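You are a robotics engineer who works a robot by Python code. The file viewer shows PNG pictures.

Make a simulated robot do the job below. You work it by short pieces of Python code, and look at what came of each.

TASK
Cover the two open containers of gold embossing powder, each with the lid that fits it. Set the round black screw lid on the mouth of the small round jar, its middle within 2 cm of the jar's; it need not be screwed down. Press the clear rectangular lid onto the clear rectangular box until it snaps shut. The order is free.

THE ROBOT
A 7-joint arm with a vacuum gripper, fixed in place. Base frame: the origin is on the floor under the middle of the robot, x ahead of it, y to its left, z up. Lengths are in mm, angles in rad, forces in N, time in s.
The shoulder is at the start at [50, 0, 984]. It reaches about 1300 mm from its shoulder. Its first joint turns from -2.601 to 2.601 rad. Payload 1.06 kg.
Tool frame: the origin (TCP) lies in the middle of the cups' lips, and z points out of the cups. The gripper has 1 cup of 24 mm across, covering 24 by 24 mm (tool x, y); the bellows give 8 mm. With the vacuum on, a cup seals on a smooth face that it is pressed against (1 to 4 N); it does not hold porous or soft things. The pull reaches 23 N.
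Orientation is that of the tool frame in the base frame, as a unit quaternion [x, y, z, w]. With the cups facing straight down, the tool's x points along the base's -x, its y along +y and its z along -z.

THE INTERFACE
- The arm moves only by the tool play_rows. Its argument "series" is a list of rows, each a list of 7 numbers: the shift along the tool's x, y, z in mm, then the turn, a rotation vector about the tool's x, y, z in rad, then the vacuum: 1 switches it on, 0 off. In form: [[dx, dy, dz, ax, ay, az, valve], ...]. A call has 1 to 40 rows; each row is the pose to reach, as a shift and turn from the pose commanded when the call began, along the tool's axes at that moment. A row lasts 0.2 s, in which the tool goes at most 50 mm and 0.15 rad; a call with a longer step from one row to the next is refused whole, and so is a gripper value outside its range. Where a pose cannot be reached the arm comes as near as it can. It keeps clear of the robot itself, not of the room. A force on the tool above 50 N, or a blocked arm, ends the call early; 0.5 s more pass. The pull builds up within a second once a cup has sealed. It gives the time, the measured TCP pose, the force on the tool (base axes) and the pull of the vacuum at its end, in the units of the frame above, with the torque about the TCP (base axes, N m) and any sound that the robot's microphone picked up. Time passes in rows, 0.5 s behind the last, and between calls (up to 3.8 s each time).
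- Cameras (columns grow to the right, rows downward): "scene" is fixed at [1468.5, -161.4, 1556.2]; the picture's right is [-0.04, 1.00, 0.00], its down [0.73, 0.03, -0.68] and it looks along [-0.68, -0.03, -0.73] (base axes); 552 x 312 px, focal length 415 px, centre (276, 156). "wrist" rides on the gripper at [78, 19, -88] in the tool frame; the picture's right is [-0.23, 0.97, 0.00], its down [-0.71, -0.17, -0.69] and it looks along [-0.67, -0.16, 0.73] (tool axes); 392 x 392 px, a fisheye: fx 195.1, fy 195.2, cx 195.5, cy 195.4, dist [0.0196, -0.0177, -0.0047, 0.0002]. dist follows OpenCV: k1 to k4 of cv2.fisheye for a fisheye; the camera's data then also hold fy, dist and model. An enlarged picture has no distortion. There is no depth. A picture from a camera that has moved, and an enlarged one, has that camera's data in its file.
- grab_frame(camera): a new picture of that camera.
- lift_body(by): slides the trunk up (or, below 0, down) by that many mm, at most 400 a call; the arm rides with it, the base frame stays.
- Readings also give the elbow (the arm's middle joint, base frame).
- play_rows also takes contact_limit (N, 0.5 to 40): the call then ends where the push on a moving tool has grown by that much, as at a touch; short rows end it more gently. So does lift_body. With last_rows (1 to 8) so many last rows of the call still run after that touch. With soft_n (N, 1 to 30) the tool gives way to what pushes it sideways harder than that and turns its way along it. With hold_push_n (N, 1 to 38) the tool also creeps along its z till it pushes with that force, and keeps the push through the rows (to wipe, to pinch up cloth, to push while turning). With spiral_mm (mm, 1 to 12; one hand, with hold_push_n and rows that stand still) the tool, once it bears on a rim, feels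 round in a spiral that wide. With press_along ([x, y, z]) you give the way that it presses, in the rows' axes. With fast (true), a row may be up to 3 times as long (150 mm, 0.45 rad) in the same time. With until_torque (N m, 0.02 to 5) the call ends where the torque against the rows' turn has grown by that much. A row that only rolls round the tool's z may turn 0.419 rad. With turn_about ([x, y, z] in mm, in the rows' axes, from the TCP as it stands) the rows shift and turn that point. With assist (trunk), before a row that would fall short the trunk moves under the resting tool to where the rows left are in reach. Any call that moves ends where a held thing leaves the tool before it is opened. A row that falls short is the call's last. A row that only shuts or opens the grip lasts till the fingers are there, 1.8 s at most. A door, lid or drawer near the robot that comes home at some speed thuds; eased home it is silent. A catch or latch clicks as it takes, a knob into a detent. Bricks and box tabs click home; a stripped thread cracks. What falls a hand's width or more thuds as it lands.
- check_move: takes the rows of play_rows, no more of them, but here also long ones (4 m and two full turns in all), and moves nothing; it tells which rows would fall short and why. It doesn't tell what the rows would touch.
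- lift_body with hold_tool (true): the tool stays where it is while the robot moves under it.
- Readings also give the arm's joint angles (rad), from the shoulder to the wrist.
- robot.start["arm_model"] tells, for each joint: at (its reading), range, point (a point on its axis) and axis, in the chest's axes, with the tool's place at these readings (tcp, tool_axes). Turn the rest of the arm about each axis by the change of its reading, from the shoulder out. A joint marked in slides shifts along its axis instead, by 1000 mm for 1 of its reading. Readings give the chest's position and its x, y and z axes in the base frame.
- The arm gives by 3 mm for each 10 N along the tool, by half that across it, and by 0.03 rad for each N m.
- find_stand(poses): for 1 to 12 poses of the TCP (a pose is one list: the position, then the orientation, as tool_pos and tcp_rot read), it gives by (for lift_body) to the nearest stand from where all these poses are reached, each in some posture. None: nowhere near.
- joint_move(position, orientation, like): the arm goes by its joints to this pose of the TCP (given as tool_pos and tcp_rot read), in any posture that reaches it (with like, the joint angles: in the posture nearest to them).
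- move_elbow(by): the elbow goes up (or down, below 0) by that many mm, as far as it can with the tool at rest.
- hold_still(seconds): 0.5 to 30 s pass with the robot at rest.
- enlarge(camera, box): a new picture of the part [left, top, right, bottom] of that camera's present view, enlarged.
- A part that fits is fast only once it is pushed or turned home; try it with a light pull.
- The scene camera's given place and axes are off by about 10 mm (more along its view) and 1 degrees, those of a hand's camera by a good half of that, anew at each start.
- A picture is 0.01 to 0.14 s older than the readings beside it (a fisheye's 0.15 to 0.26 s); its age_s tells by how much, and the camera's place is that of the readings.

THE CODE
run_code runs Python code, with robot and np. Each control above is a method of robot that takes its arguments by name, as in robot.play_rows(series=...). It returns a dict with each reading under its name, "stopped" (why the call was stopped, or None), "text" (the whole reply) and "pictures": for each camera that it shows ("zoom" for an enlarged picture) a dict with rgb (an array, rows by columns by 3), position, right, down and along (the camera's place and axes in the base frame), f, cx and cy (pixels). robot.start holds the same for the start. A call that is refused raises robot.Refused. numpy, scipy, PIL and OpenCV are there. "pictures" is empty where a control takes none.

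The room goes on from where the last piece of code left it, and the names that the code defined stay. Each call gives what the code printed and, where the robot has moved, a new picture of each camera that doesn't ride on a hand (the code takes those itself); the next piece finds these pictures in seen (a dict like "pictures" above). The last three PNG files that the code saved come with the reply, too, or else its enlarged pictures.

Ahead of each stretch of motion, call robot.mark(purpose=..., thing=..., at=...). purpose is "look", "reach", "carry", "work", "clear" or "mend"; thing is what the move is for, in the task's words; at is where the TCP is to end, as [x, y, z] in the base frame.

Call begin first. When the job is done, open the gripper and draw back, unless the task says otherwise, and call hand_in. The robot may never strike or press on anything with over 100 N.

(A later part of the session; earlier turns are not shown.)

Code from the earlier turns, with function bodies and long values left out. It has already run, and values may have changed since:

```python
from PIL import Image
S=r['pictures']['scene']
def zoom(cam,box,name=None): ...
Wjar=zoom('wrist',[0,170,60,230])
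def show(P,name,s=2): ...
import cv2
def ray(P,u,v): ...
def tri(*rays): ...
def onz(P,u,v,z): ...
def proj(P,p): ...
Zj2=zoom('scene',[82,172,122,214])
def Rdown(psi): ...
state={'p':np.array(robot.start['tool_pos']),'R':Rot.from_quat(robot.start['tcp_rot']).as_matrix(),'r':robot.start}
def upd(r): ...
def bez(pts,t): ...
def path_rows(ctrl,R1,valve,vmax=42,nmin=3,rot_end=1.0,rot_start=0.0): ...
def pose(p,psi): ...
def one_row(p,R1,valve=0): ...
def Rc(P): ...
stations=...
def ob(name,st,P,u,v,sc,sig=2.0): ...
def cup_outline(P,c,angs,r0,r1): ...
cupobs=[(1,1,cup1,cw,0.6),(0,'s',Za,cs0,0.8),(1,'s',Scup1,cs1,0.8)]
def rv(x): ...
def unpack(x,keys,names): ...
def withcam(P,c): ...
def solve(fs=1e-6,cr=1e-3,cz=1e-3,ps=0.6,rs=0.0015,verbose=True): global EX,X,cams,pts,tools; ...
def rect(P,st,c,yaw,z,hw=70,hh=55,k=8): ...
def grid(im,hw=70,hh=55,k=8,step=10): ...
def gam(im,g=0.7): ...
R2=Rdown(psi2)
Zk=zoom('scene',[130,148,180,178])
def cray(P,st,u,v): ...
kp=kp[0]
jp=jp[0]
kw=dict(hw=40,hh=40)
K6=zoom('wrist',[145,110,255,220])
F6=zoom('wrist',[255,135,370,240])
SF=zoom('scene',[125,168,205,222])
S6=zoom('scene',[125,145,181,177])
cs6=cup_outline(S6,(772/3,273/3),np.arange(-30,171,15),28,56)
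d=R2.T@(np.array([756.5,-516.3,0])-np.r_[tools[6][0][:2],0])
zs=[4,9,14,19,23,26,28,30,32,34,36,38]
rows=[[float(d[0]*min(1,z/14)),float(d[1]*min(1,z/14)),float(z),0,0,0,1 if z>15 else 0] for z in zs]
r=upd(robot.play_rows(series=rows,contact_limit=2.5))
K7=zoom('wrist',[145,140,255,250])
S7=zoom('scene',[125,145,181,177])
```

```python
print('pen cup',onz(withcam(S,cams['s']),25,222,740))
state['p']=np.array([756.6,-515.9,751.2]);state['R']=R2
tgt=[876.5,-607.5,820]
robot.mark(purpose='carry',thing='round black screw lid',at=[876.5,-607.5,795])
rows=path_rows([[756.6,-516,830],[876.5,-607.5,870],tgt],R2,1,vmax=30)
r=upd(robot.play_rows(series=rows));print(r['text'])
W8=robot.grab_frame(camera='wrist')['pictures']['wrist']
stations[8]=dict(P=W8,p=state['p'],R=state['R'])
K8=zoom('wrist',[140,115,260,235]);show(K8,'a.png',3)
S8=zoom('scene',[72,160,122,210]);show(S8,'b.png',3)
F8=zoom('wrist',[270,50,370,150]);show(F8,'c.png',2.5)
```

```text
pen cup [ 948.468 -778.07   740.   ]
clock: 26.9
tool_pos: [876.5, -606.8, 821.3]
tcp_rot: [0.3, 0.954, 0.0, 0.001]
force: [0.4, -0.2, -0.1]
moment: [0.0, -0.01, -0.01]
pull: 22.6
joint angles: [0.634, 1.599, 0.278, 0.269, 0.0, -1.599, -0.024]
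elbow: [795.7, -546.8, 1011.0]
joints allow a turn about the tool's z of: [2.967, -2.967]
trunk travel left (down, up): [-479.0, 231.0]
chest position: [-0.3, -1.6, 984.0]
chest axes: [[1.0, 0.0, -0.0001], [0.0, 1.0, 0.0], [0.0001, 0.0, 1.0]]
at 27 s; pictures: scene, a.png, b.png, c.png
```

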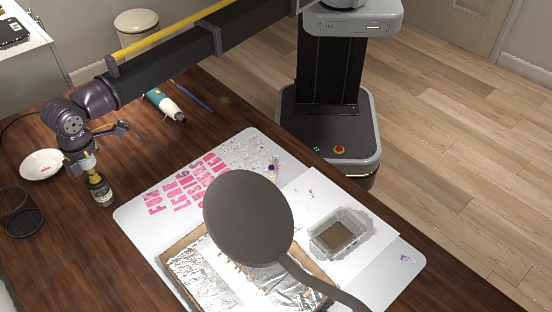

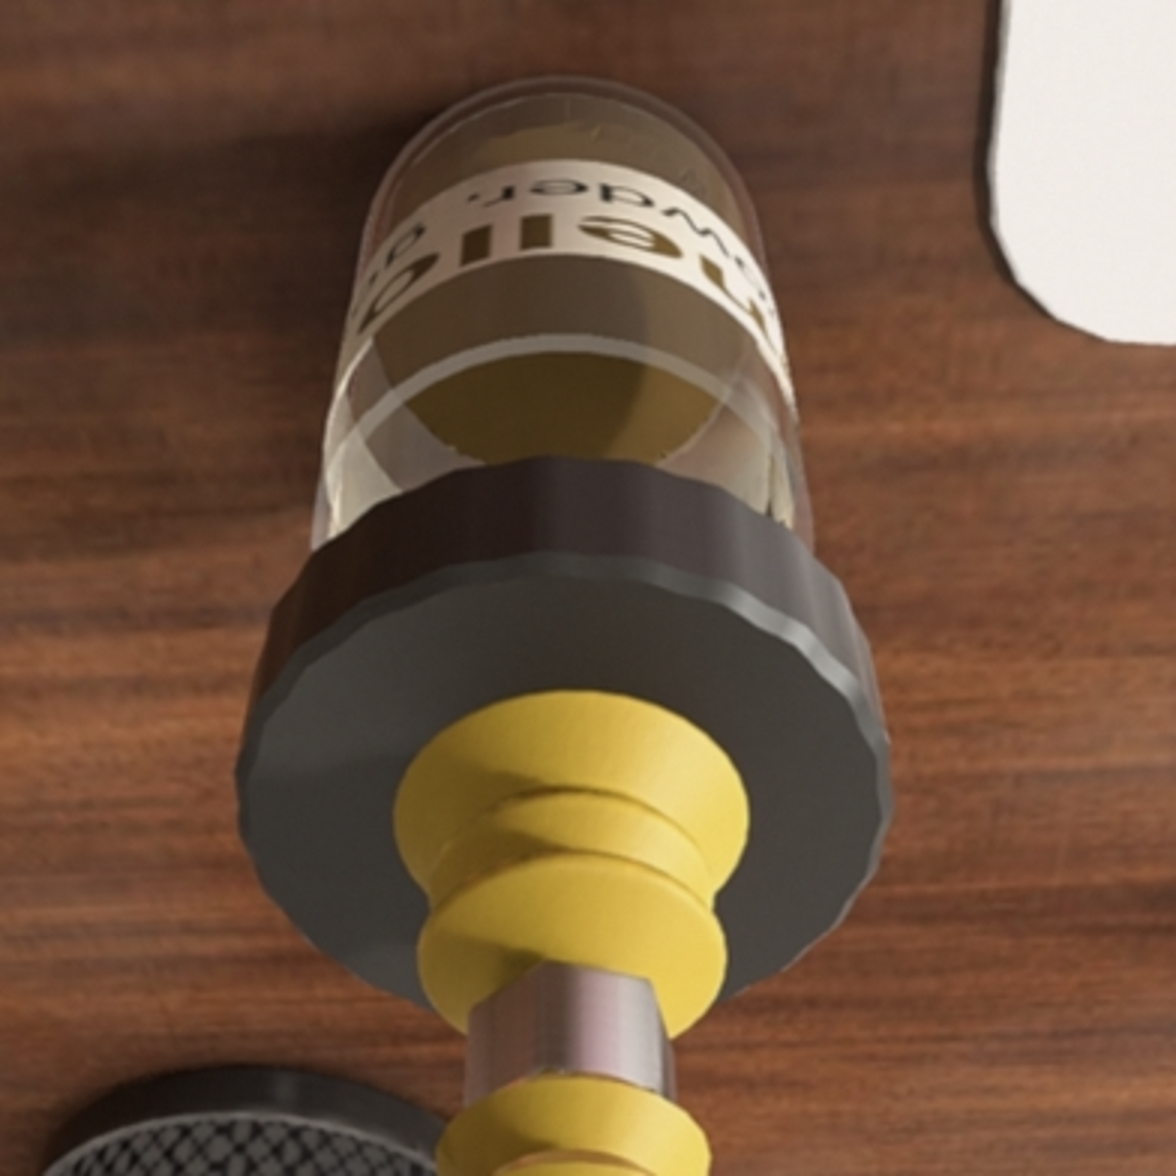

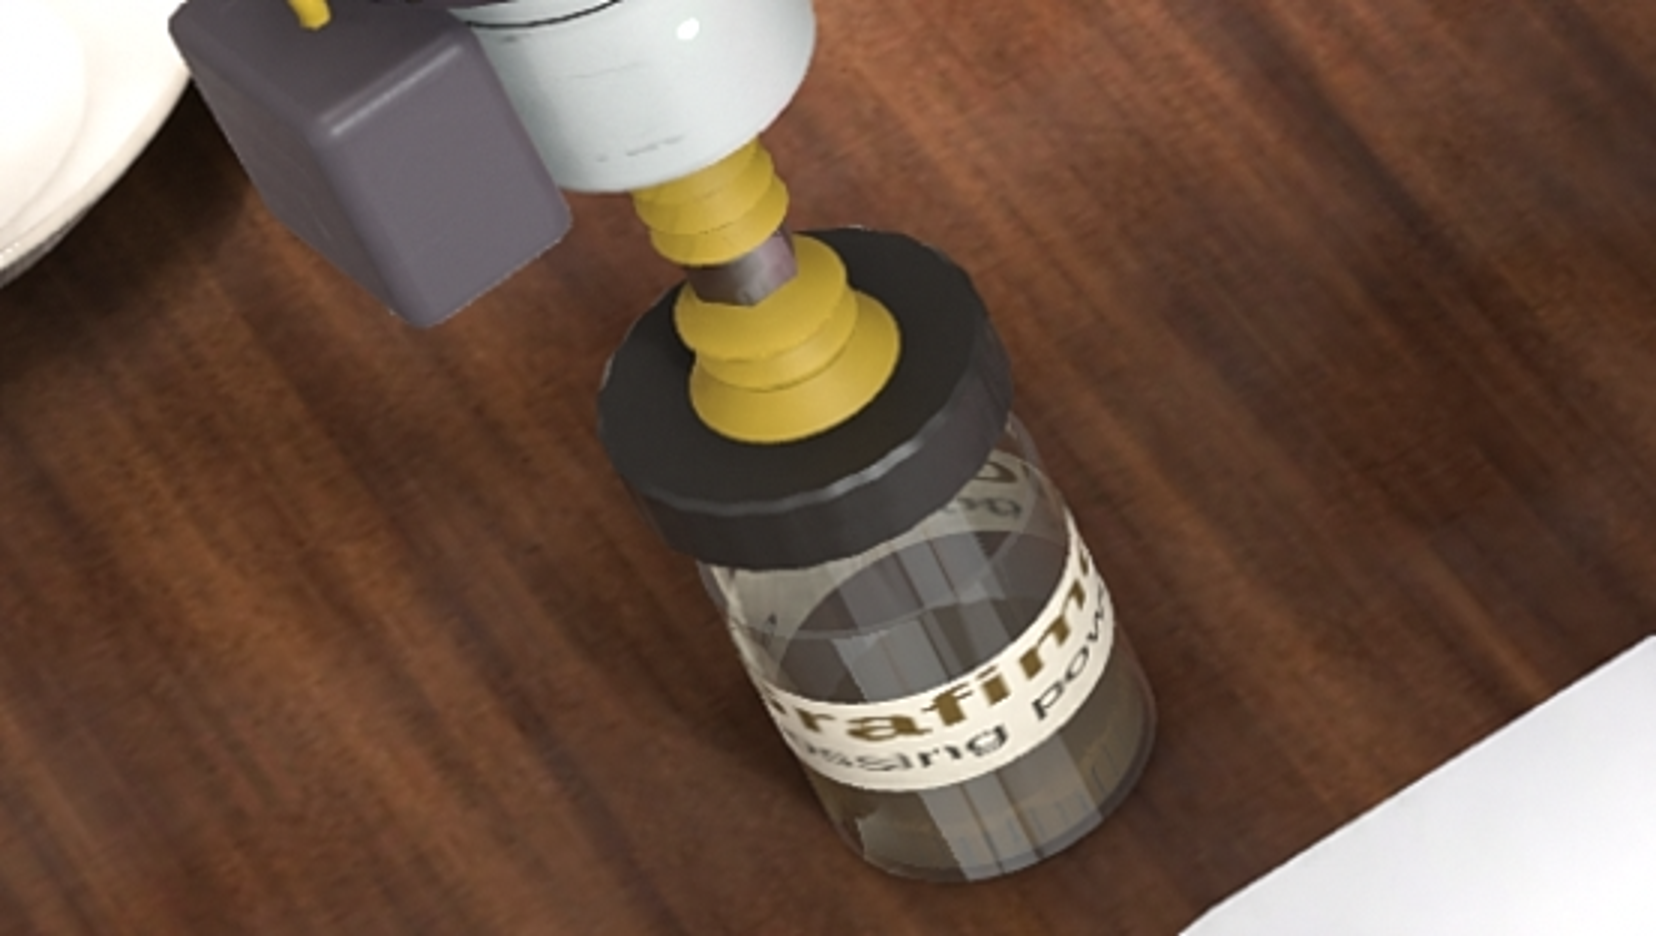

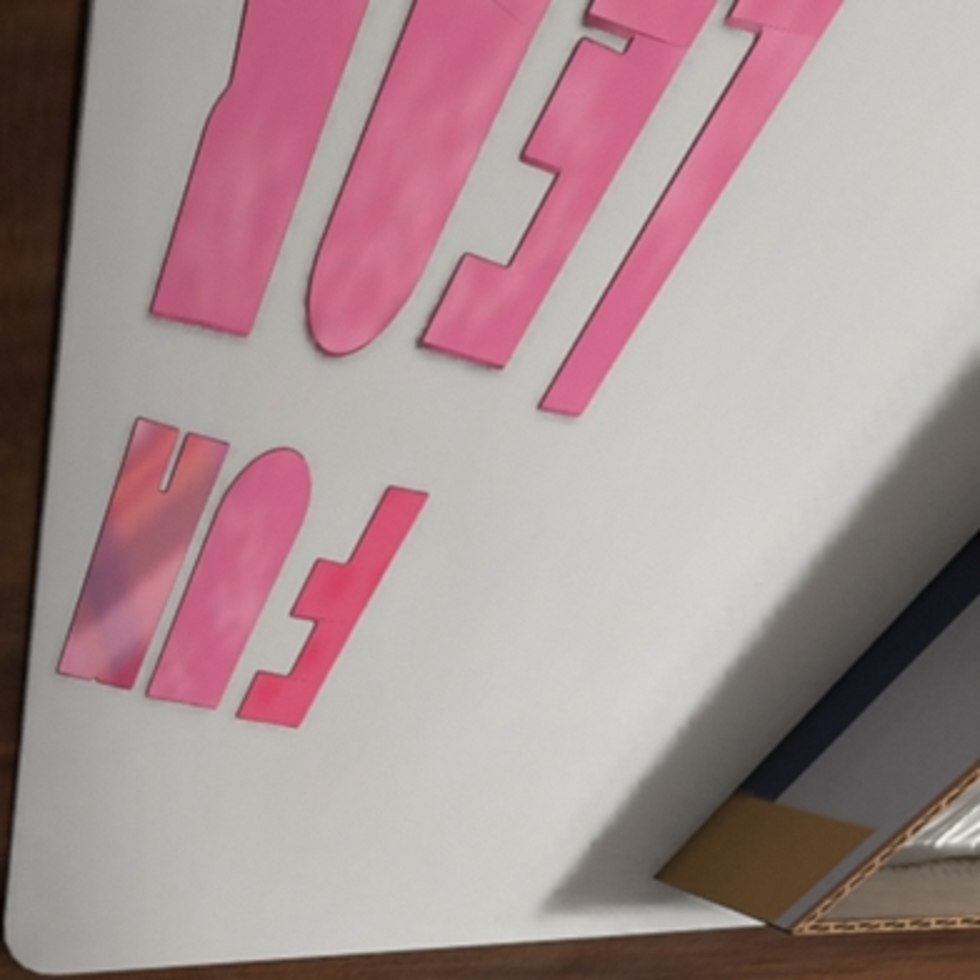

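```python
for n_,a_ in [('F',(298,728)),('F2',(429,494)),('N1',(58,672)),('R2',(152,313)),('L2',(580,415))]: ob(n_,8,F8,*a_,2.5)
cs8=cup_outline(S8,(795/3,365/3),np.arange(-25,171,15),20,42);cupobs.append((8,'s',S8,cs8,0.8))
solve(cr=0.5,cz=0.7)
def circ(im,r,c=(0,0)):
    im=im.copy()
    for t in np.linspace(0,2*np.pi,60): cv2.circle(im,(int(320+8*(c[0]+r*np.cos(t))),int(320-8*(c[1]+r*np.sin(t)))),1,(0,255,0),-1)
    return im
jc=[876.2,-607.7]
Image.fromarray(np.vstack([np.hstack([circ(grid(gam(rect(P,st,jc,0,821,**kw),0.8),**kw),22) for P,st in ((S8,'s'),(K8,8))]),
 np.hstack([circ(grid(gam(rect(P,st,jc,0,791,**kw),0.7),**kw),21.2) for P,st in ((Zj2,'s'),(K8,8))])])).save('a.png')
```

```text
cost 45.078130478094366 335 [24.0, 42.6, 30.8, 0.1] 
wrist [ 6.203  0.249 -1.095  0.003 -0.009 -0.003] [0.244 0.174 0.72  0.002 0.001 0.002] 
scene [ 1.521 10.654  5.229 -0.004 -0.014 -0.004] [1.754 1.735 1.819 0.002 0.002 0.001] 
ex [ 0.    -0.     0.657  0.029] [0.    0.    0.04  0.692]
0 [-0.083  0.314 -0.124  0.001 -0.001  0.002] [ 706.792  280.168 1057.676]
1 [-0.38  -0.603  0.579 -0.     0.001  0.   ] [1089.882   94.171  811.355]
2 [ 0.239  0.119  0.099 -0.    -0.     0.   ] [1087.448   89.823  746.334]
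3 [ 0.453  0.003 -0.384 -0.001  0.    -0.001] [966.165 -48.554 798.008]
4 [-0.432  0.038 -0.191  0.     0.    -0.   ] [965.575 -48.016 779.597]
6 [ 0.038  0.228  0.499 -0.001 -0.001 -0.004] [ 755.445 -516.433  780.842]
8 [ 0.153 -0.174 -0.444  0.001  0.001  0.001] [ 876.55  -607.275  820.285]
big Rh2 s [-0.786 -1.542]
big N1 6 [-0.31   1.533]
big R2 6 [-0.404  1.685]
[array([-0.477,  0.247,  0.91 , -0.619, -1.171, -0.449, -0.497]), array([-0.555,  0.049,  1.471,  0.913, -0.342, -0.981, -1.164, -0.944]), array([ 0.218, -0.206, -0.158, -0.082, -0.476, -0.605, -0.408, -0.032,
        0.357, -0.067, -0.092, -0.456, -0.736]), array([ 1.714,  0.204, -0.348,  0.179,  0.242,  0.051,  0.226,  0.348,
        0.423,  0.021,  0.016, -0.137, -0.245, -0.809]), array([ 1.057,  0.339,  0.286,  0.072,  0.357,  0.312,  0.256,  0.244,
       -0.115, -0.065,  0.192,  0.378,  1.095,  2.239])]
{'pink0': array([1190.5,  317.3,  738.6]), 'dot': array([1189.5,   15.1,  738.7]), 'paper': array([939.9, 100.1, 741. ]), 'E0': array([996.6,  95.9, 741.8]), 'F': array([ 915.1, -485.2,  741.2]), 'R1': array([ 932.7, -120.4,  741.7]), 'rib1': array([1033.9,   93.5,  745. ]), 'rib4': array([1059.1,  134.7,  743.7])}
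at 27 s; pictures: a.png
```

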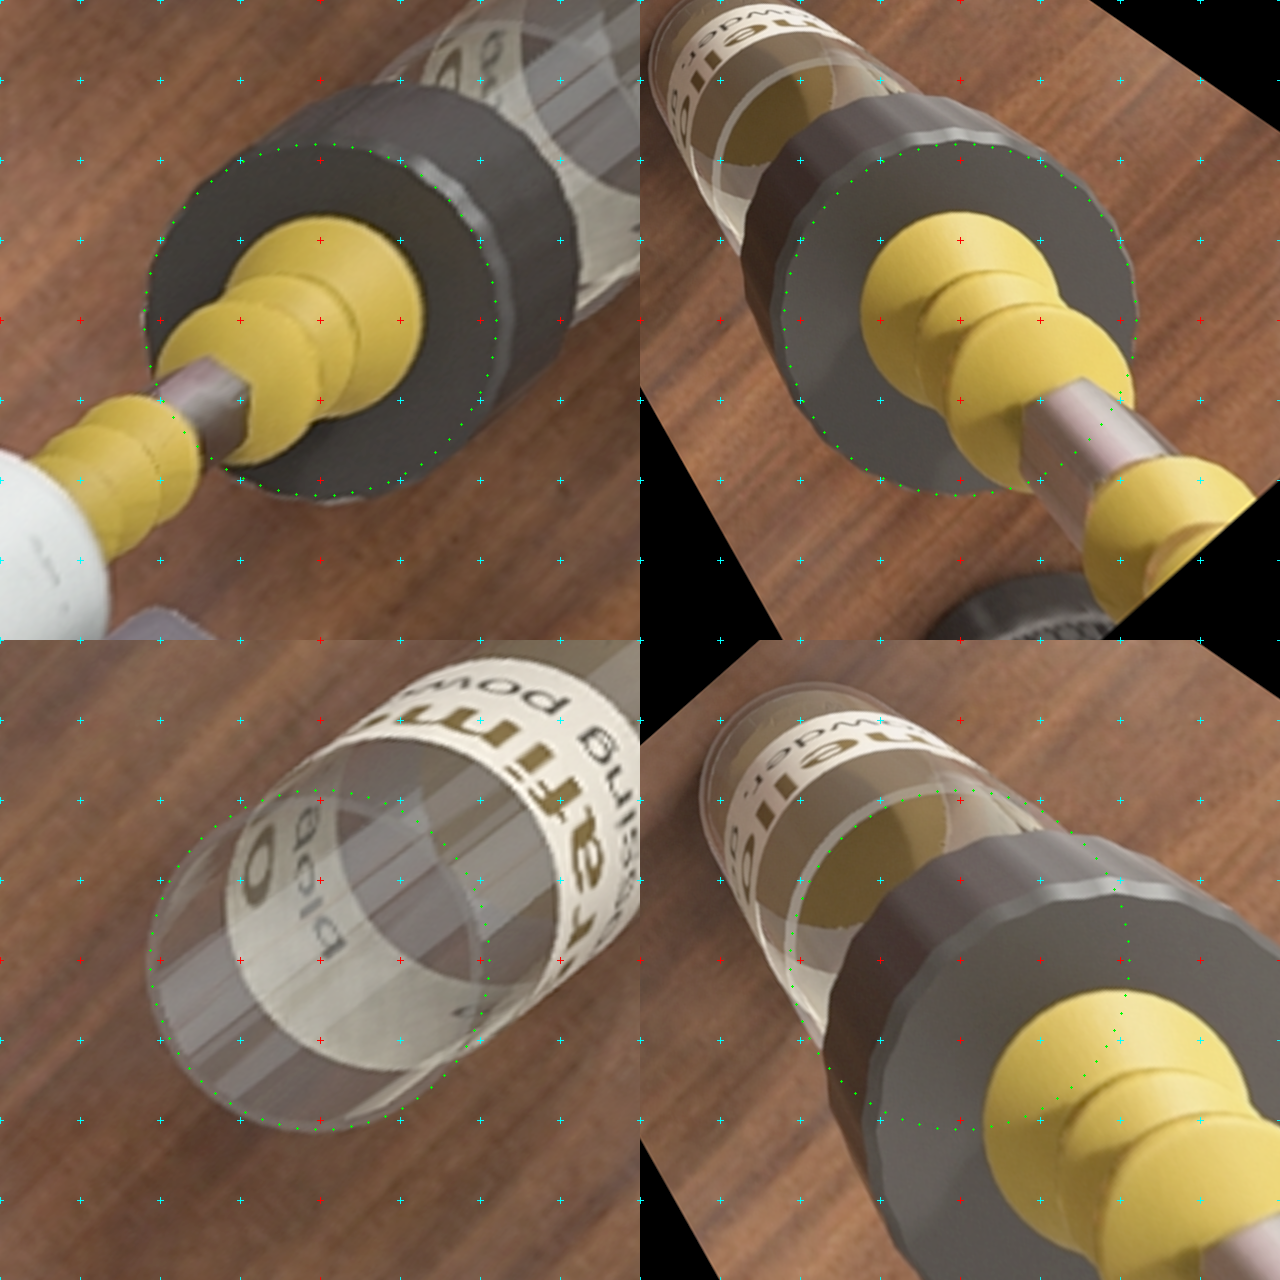

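```python
d=R2.T@np.array([-0.7,-0.05,0])
zs=[4,9,13,16,18,20,22,24,26,27.5,29,30.5,32,33.5]
rows=[[float(d[0]*min(1,z/9)),float(d[1]*min(1,z/9)),float(z),0,0,0,1] for z in zs]
robot.mark(purpose='carry',thing='round black screw lid',at=[875.8,-607.3,793])
r=upd(robot.play_rows(series=rows,contact_limit=2.5));print(r['text'])
K9=zoom('wrist',[140,115,260,235]);show(K9,'a.png',3)
S9=zoom('scene',[72,160,122,210]);show(S9,'b.png',3)
```

```text
clock: 29.4
tool_pos: [876.1, -607.3, 797.0]
tcp_rot: [0.3, 0.954, 0.0, 0.001]
force: [0.4, 0.3, 0.1]
moment: [0.04, -0.03, 0.03]
pull: 22.5
joint angles: [0.634, 1.578, 0.276, 0.269, 0.0, -1.576, -0.024]
elbow: [792.1, -546.5, 990.9]
joints allow a turn about the tool's z of: [2.967, -2.967]
trunk travel left (down, up): [-479.0, 231.0]
chest position: [-0.3, -1.6, 983.9]
chest axes: [[1.0, 0.0, 0.0], [0.0, 1.0, 0.0], [0.0, 0.0, 1.0]]
stopped in row 10: the force on the tool changed by as much as was asked; the commanded pose now lies on the row's line, as far along as the tool got
at 29 s; pictures: scene, a.png, b.png
```

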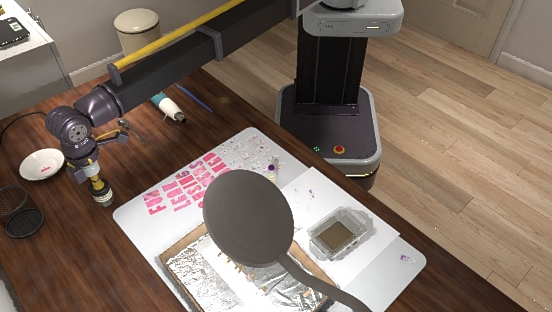

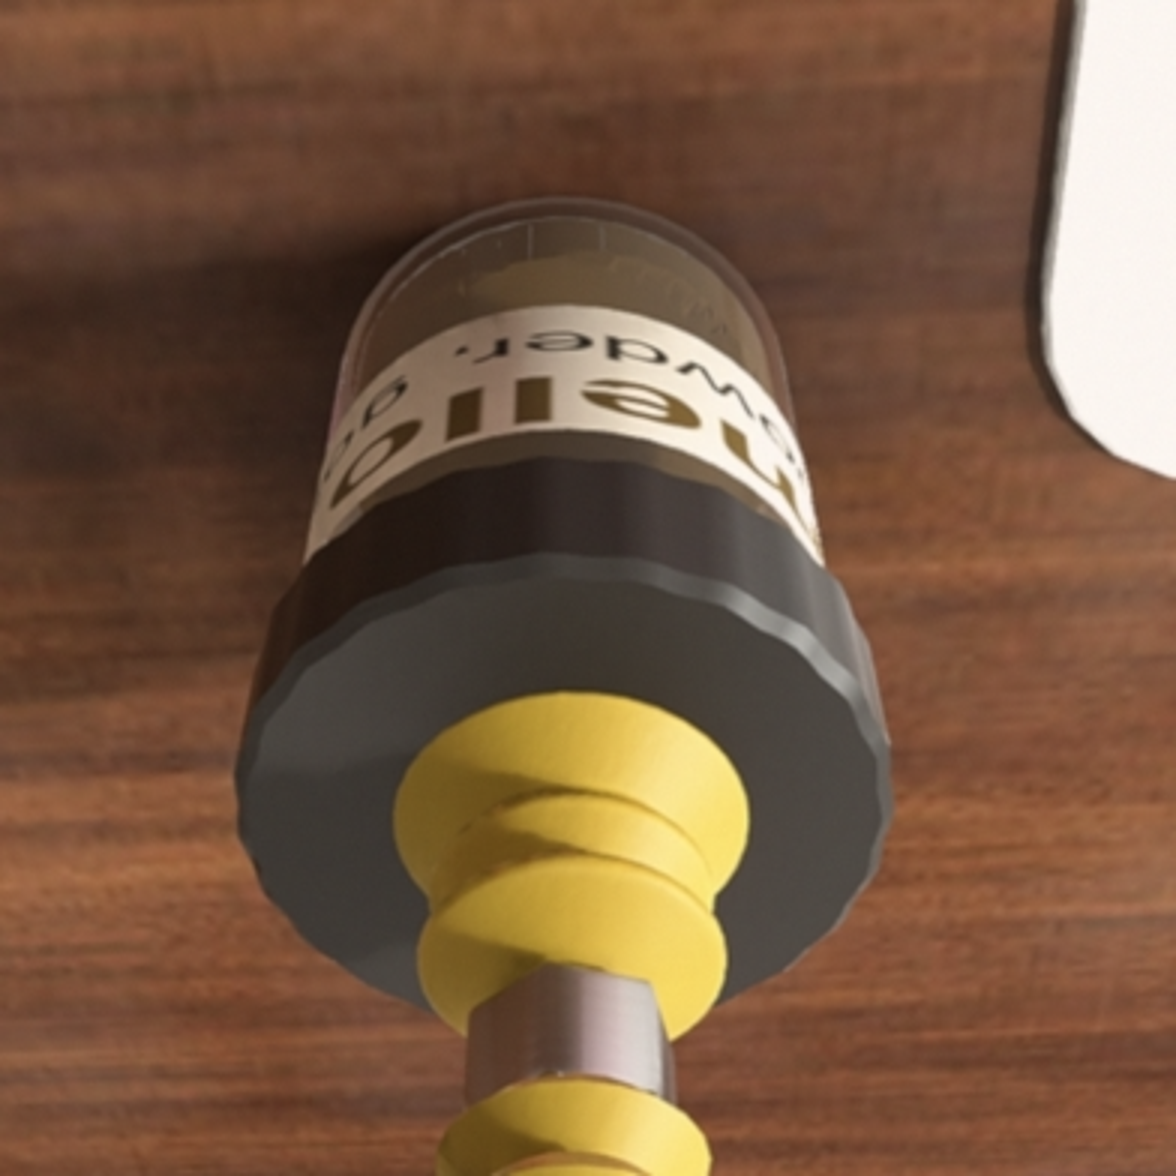

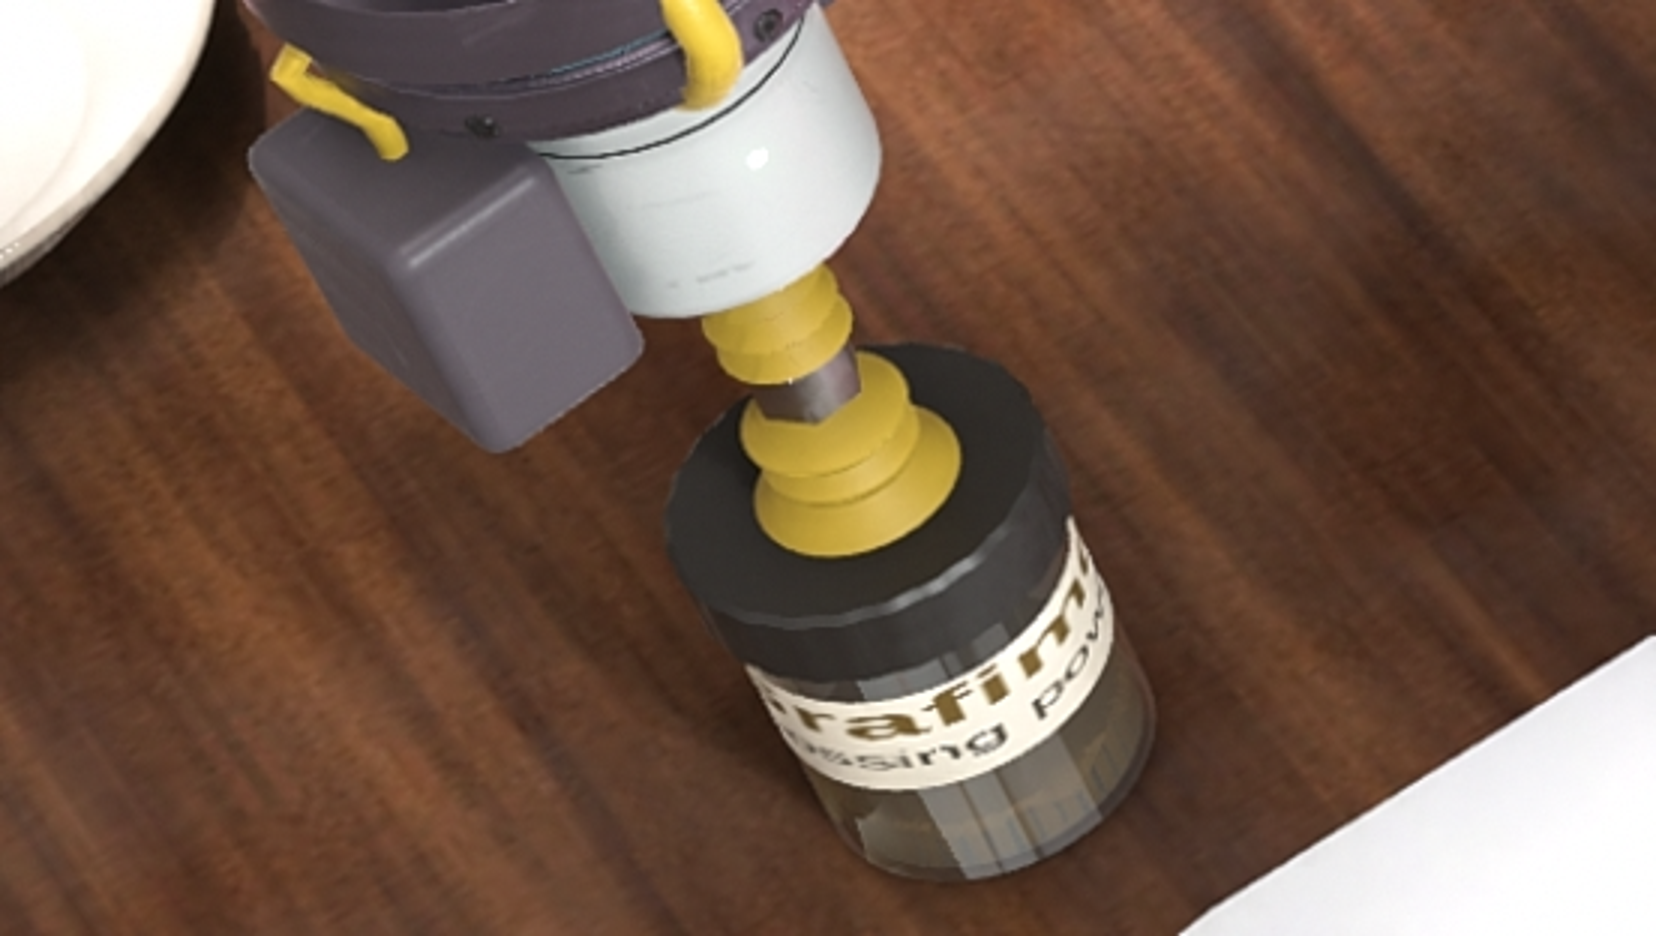

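```python
state['R']=R2;p=state['p']
tgt=[p[0]-15,p[1]+12,905]
robot.mark(purpose='clear',thing='round black screw lid',at=[float(x) for x in tgt])
rows=[[0,0,0,0,0,0,0]]*3+path_rows([[p[0],p[1],870],tgt],R2,0,vmax=28)
r=upd(robot.play_rows(series=rows));print(r['text'])
W10=robot.grab_frame(camera='wrist')['pictures']['wrist']
K10=zoom('wrist',[160,80,240,160]);show(K10,'a.png',2.5)
S10=zoom('scene',[72,160,122,210]);S10b=zoom('scene',[305,203,377,263])
Image.fromarray(np.vstack([S10['rgb'],S10b['rgb']])).resize((1104,1248),Image.BICUBIC).save('b.png')
Image.fromarray(circ(grid(gam(rect(S10,'s',jc,0,796,**kw),0.8),**kw),22)).save('c.png')
```

```text
clock: 31.8
tool_pos: [860.6, -593.4, 906.7]
tcp_rot: [0.3, 0.954, 0.0, 0.001]
force: [0.7, -0.5, 0.1]
moment: [-0.01, 0.0, 0.01]
pull: 0.0
joint angles: [0.634, 1.684, 0.269, 0.262, 0.0, -1.682, -0.023]
elbow: [781.7, -537.4, 1086.9]
joints allow a turn about the tool's z of: [2.967, -2.967]
trunk travel left (down, up): [-479.0, 231.0]
chest position: [-0.3, -1.6, 984.0]
chest axes: [[1.0, 0.0, 0.0], [0.0, 1.0, 0.0], [0.0, 0.0, 1.0]]
at 32 s; pictures: scene, a.png, b.png, c.png
```

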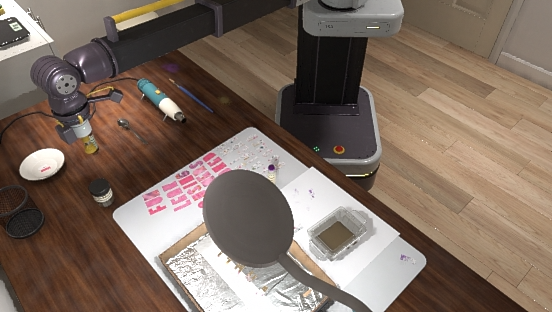

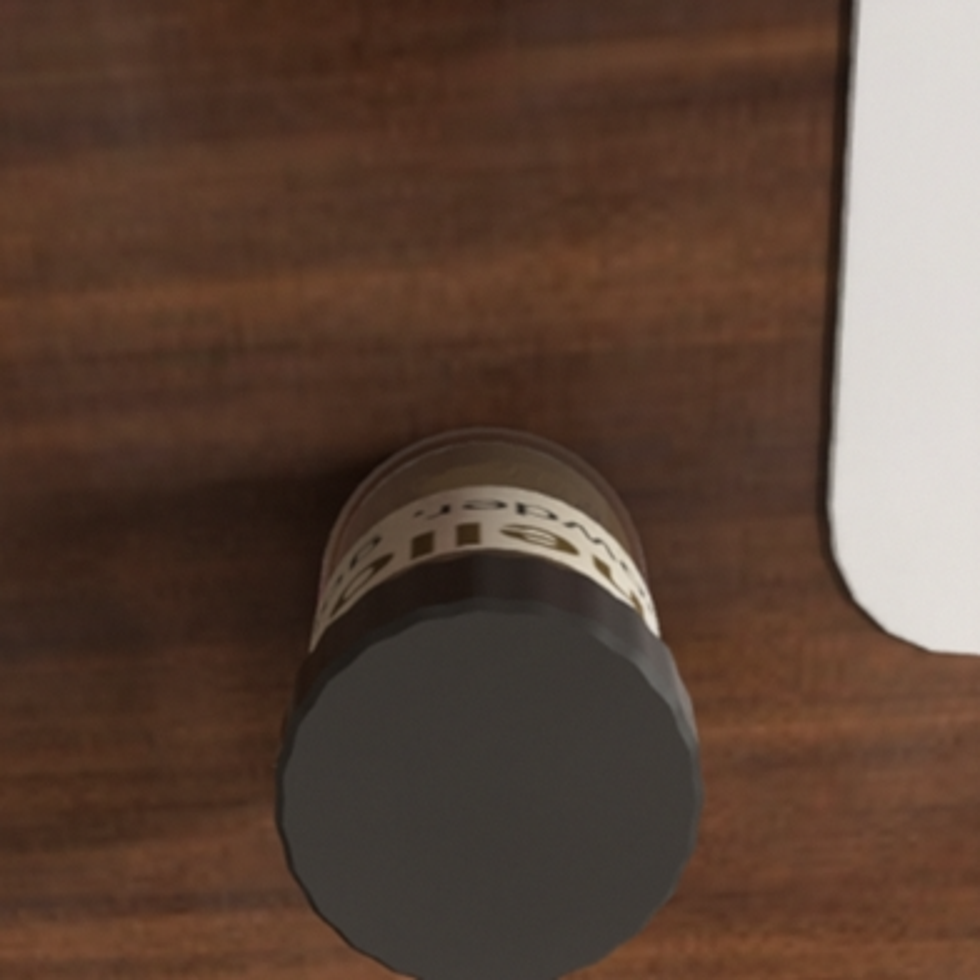

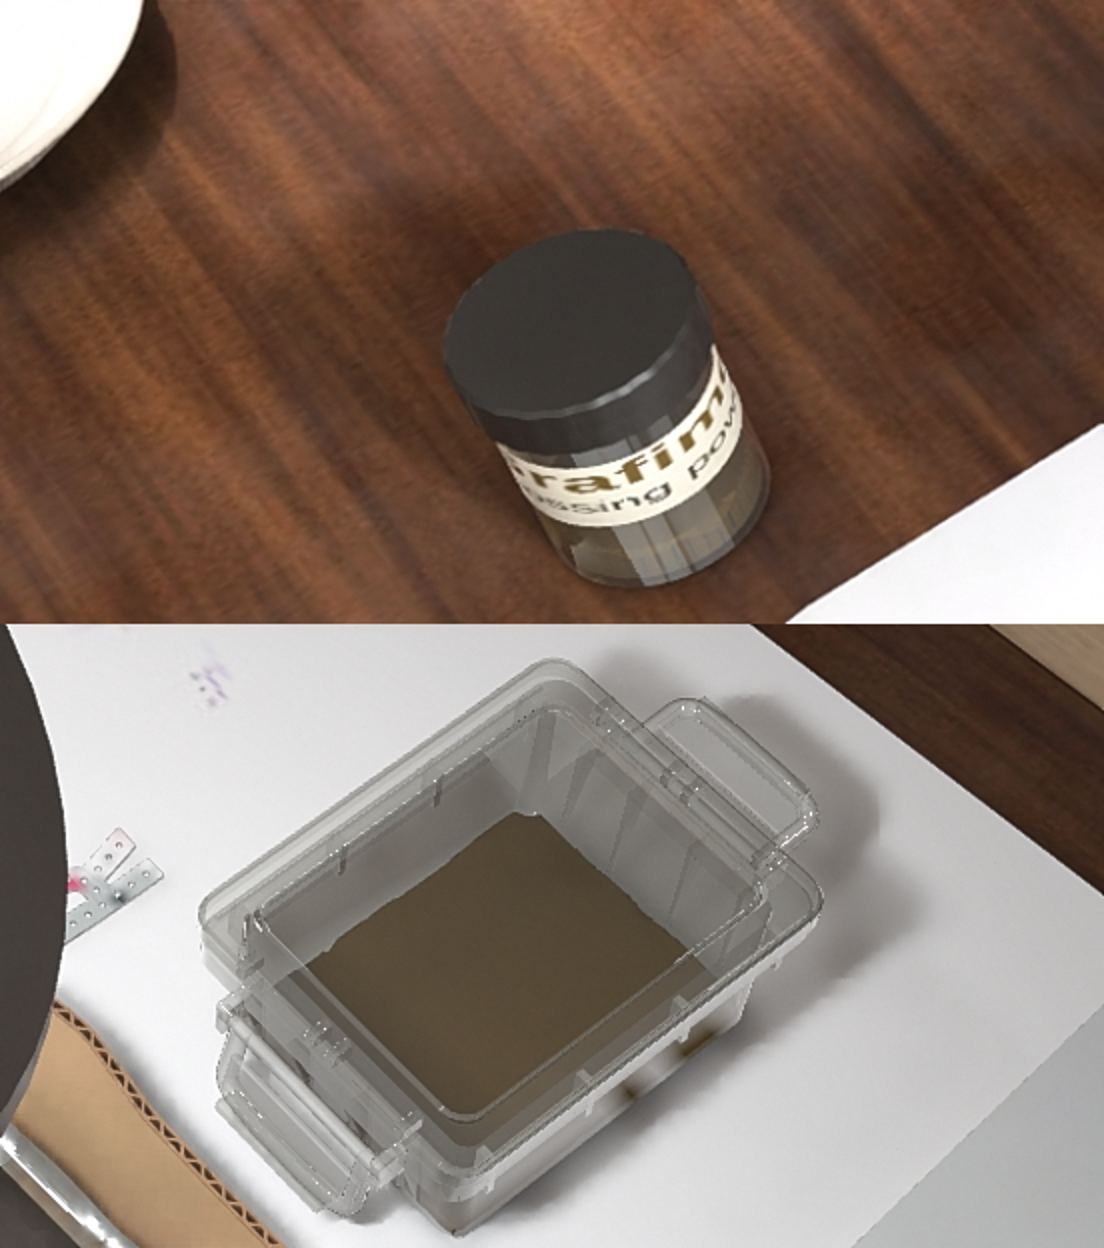

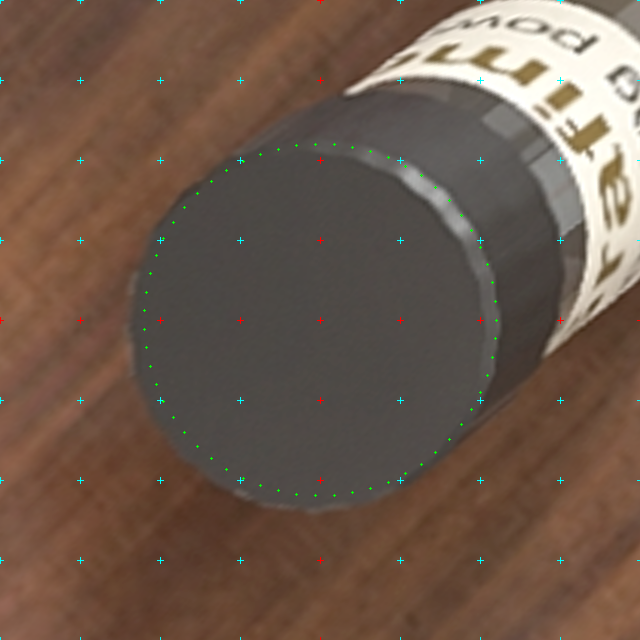

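Request:
hand_in()

```text
Handed in.
```

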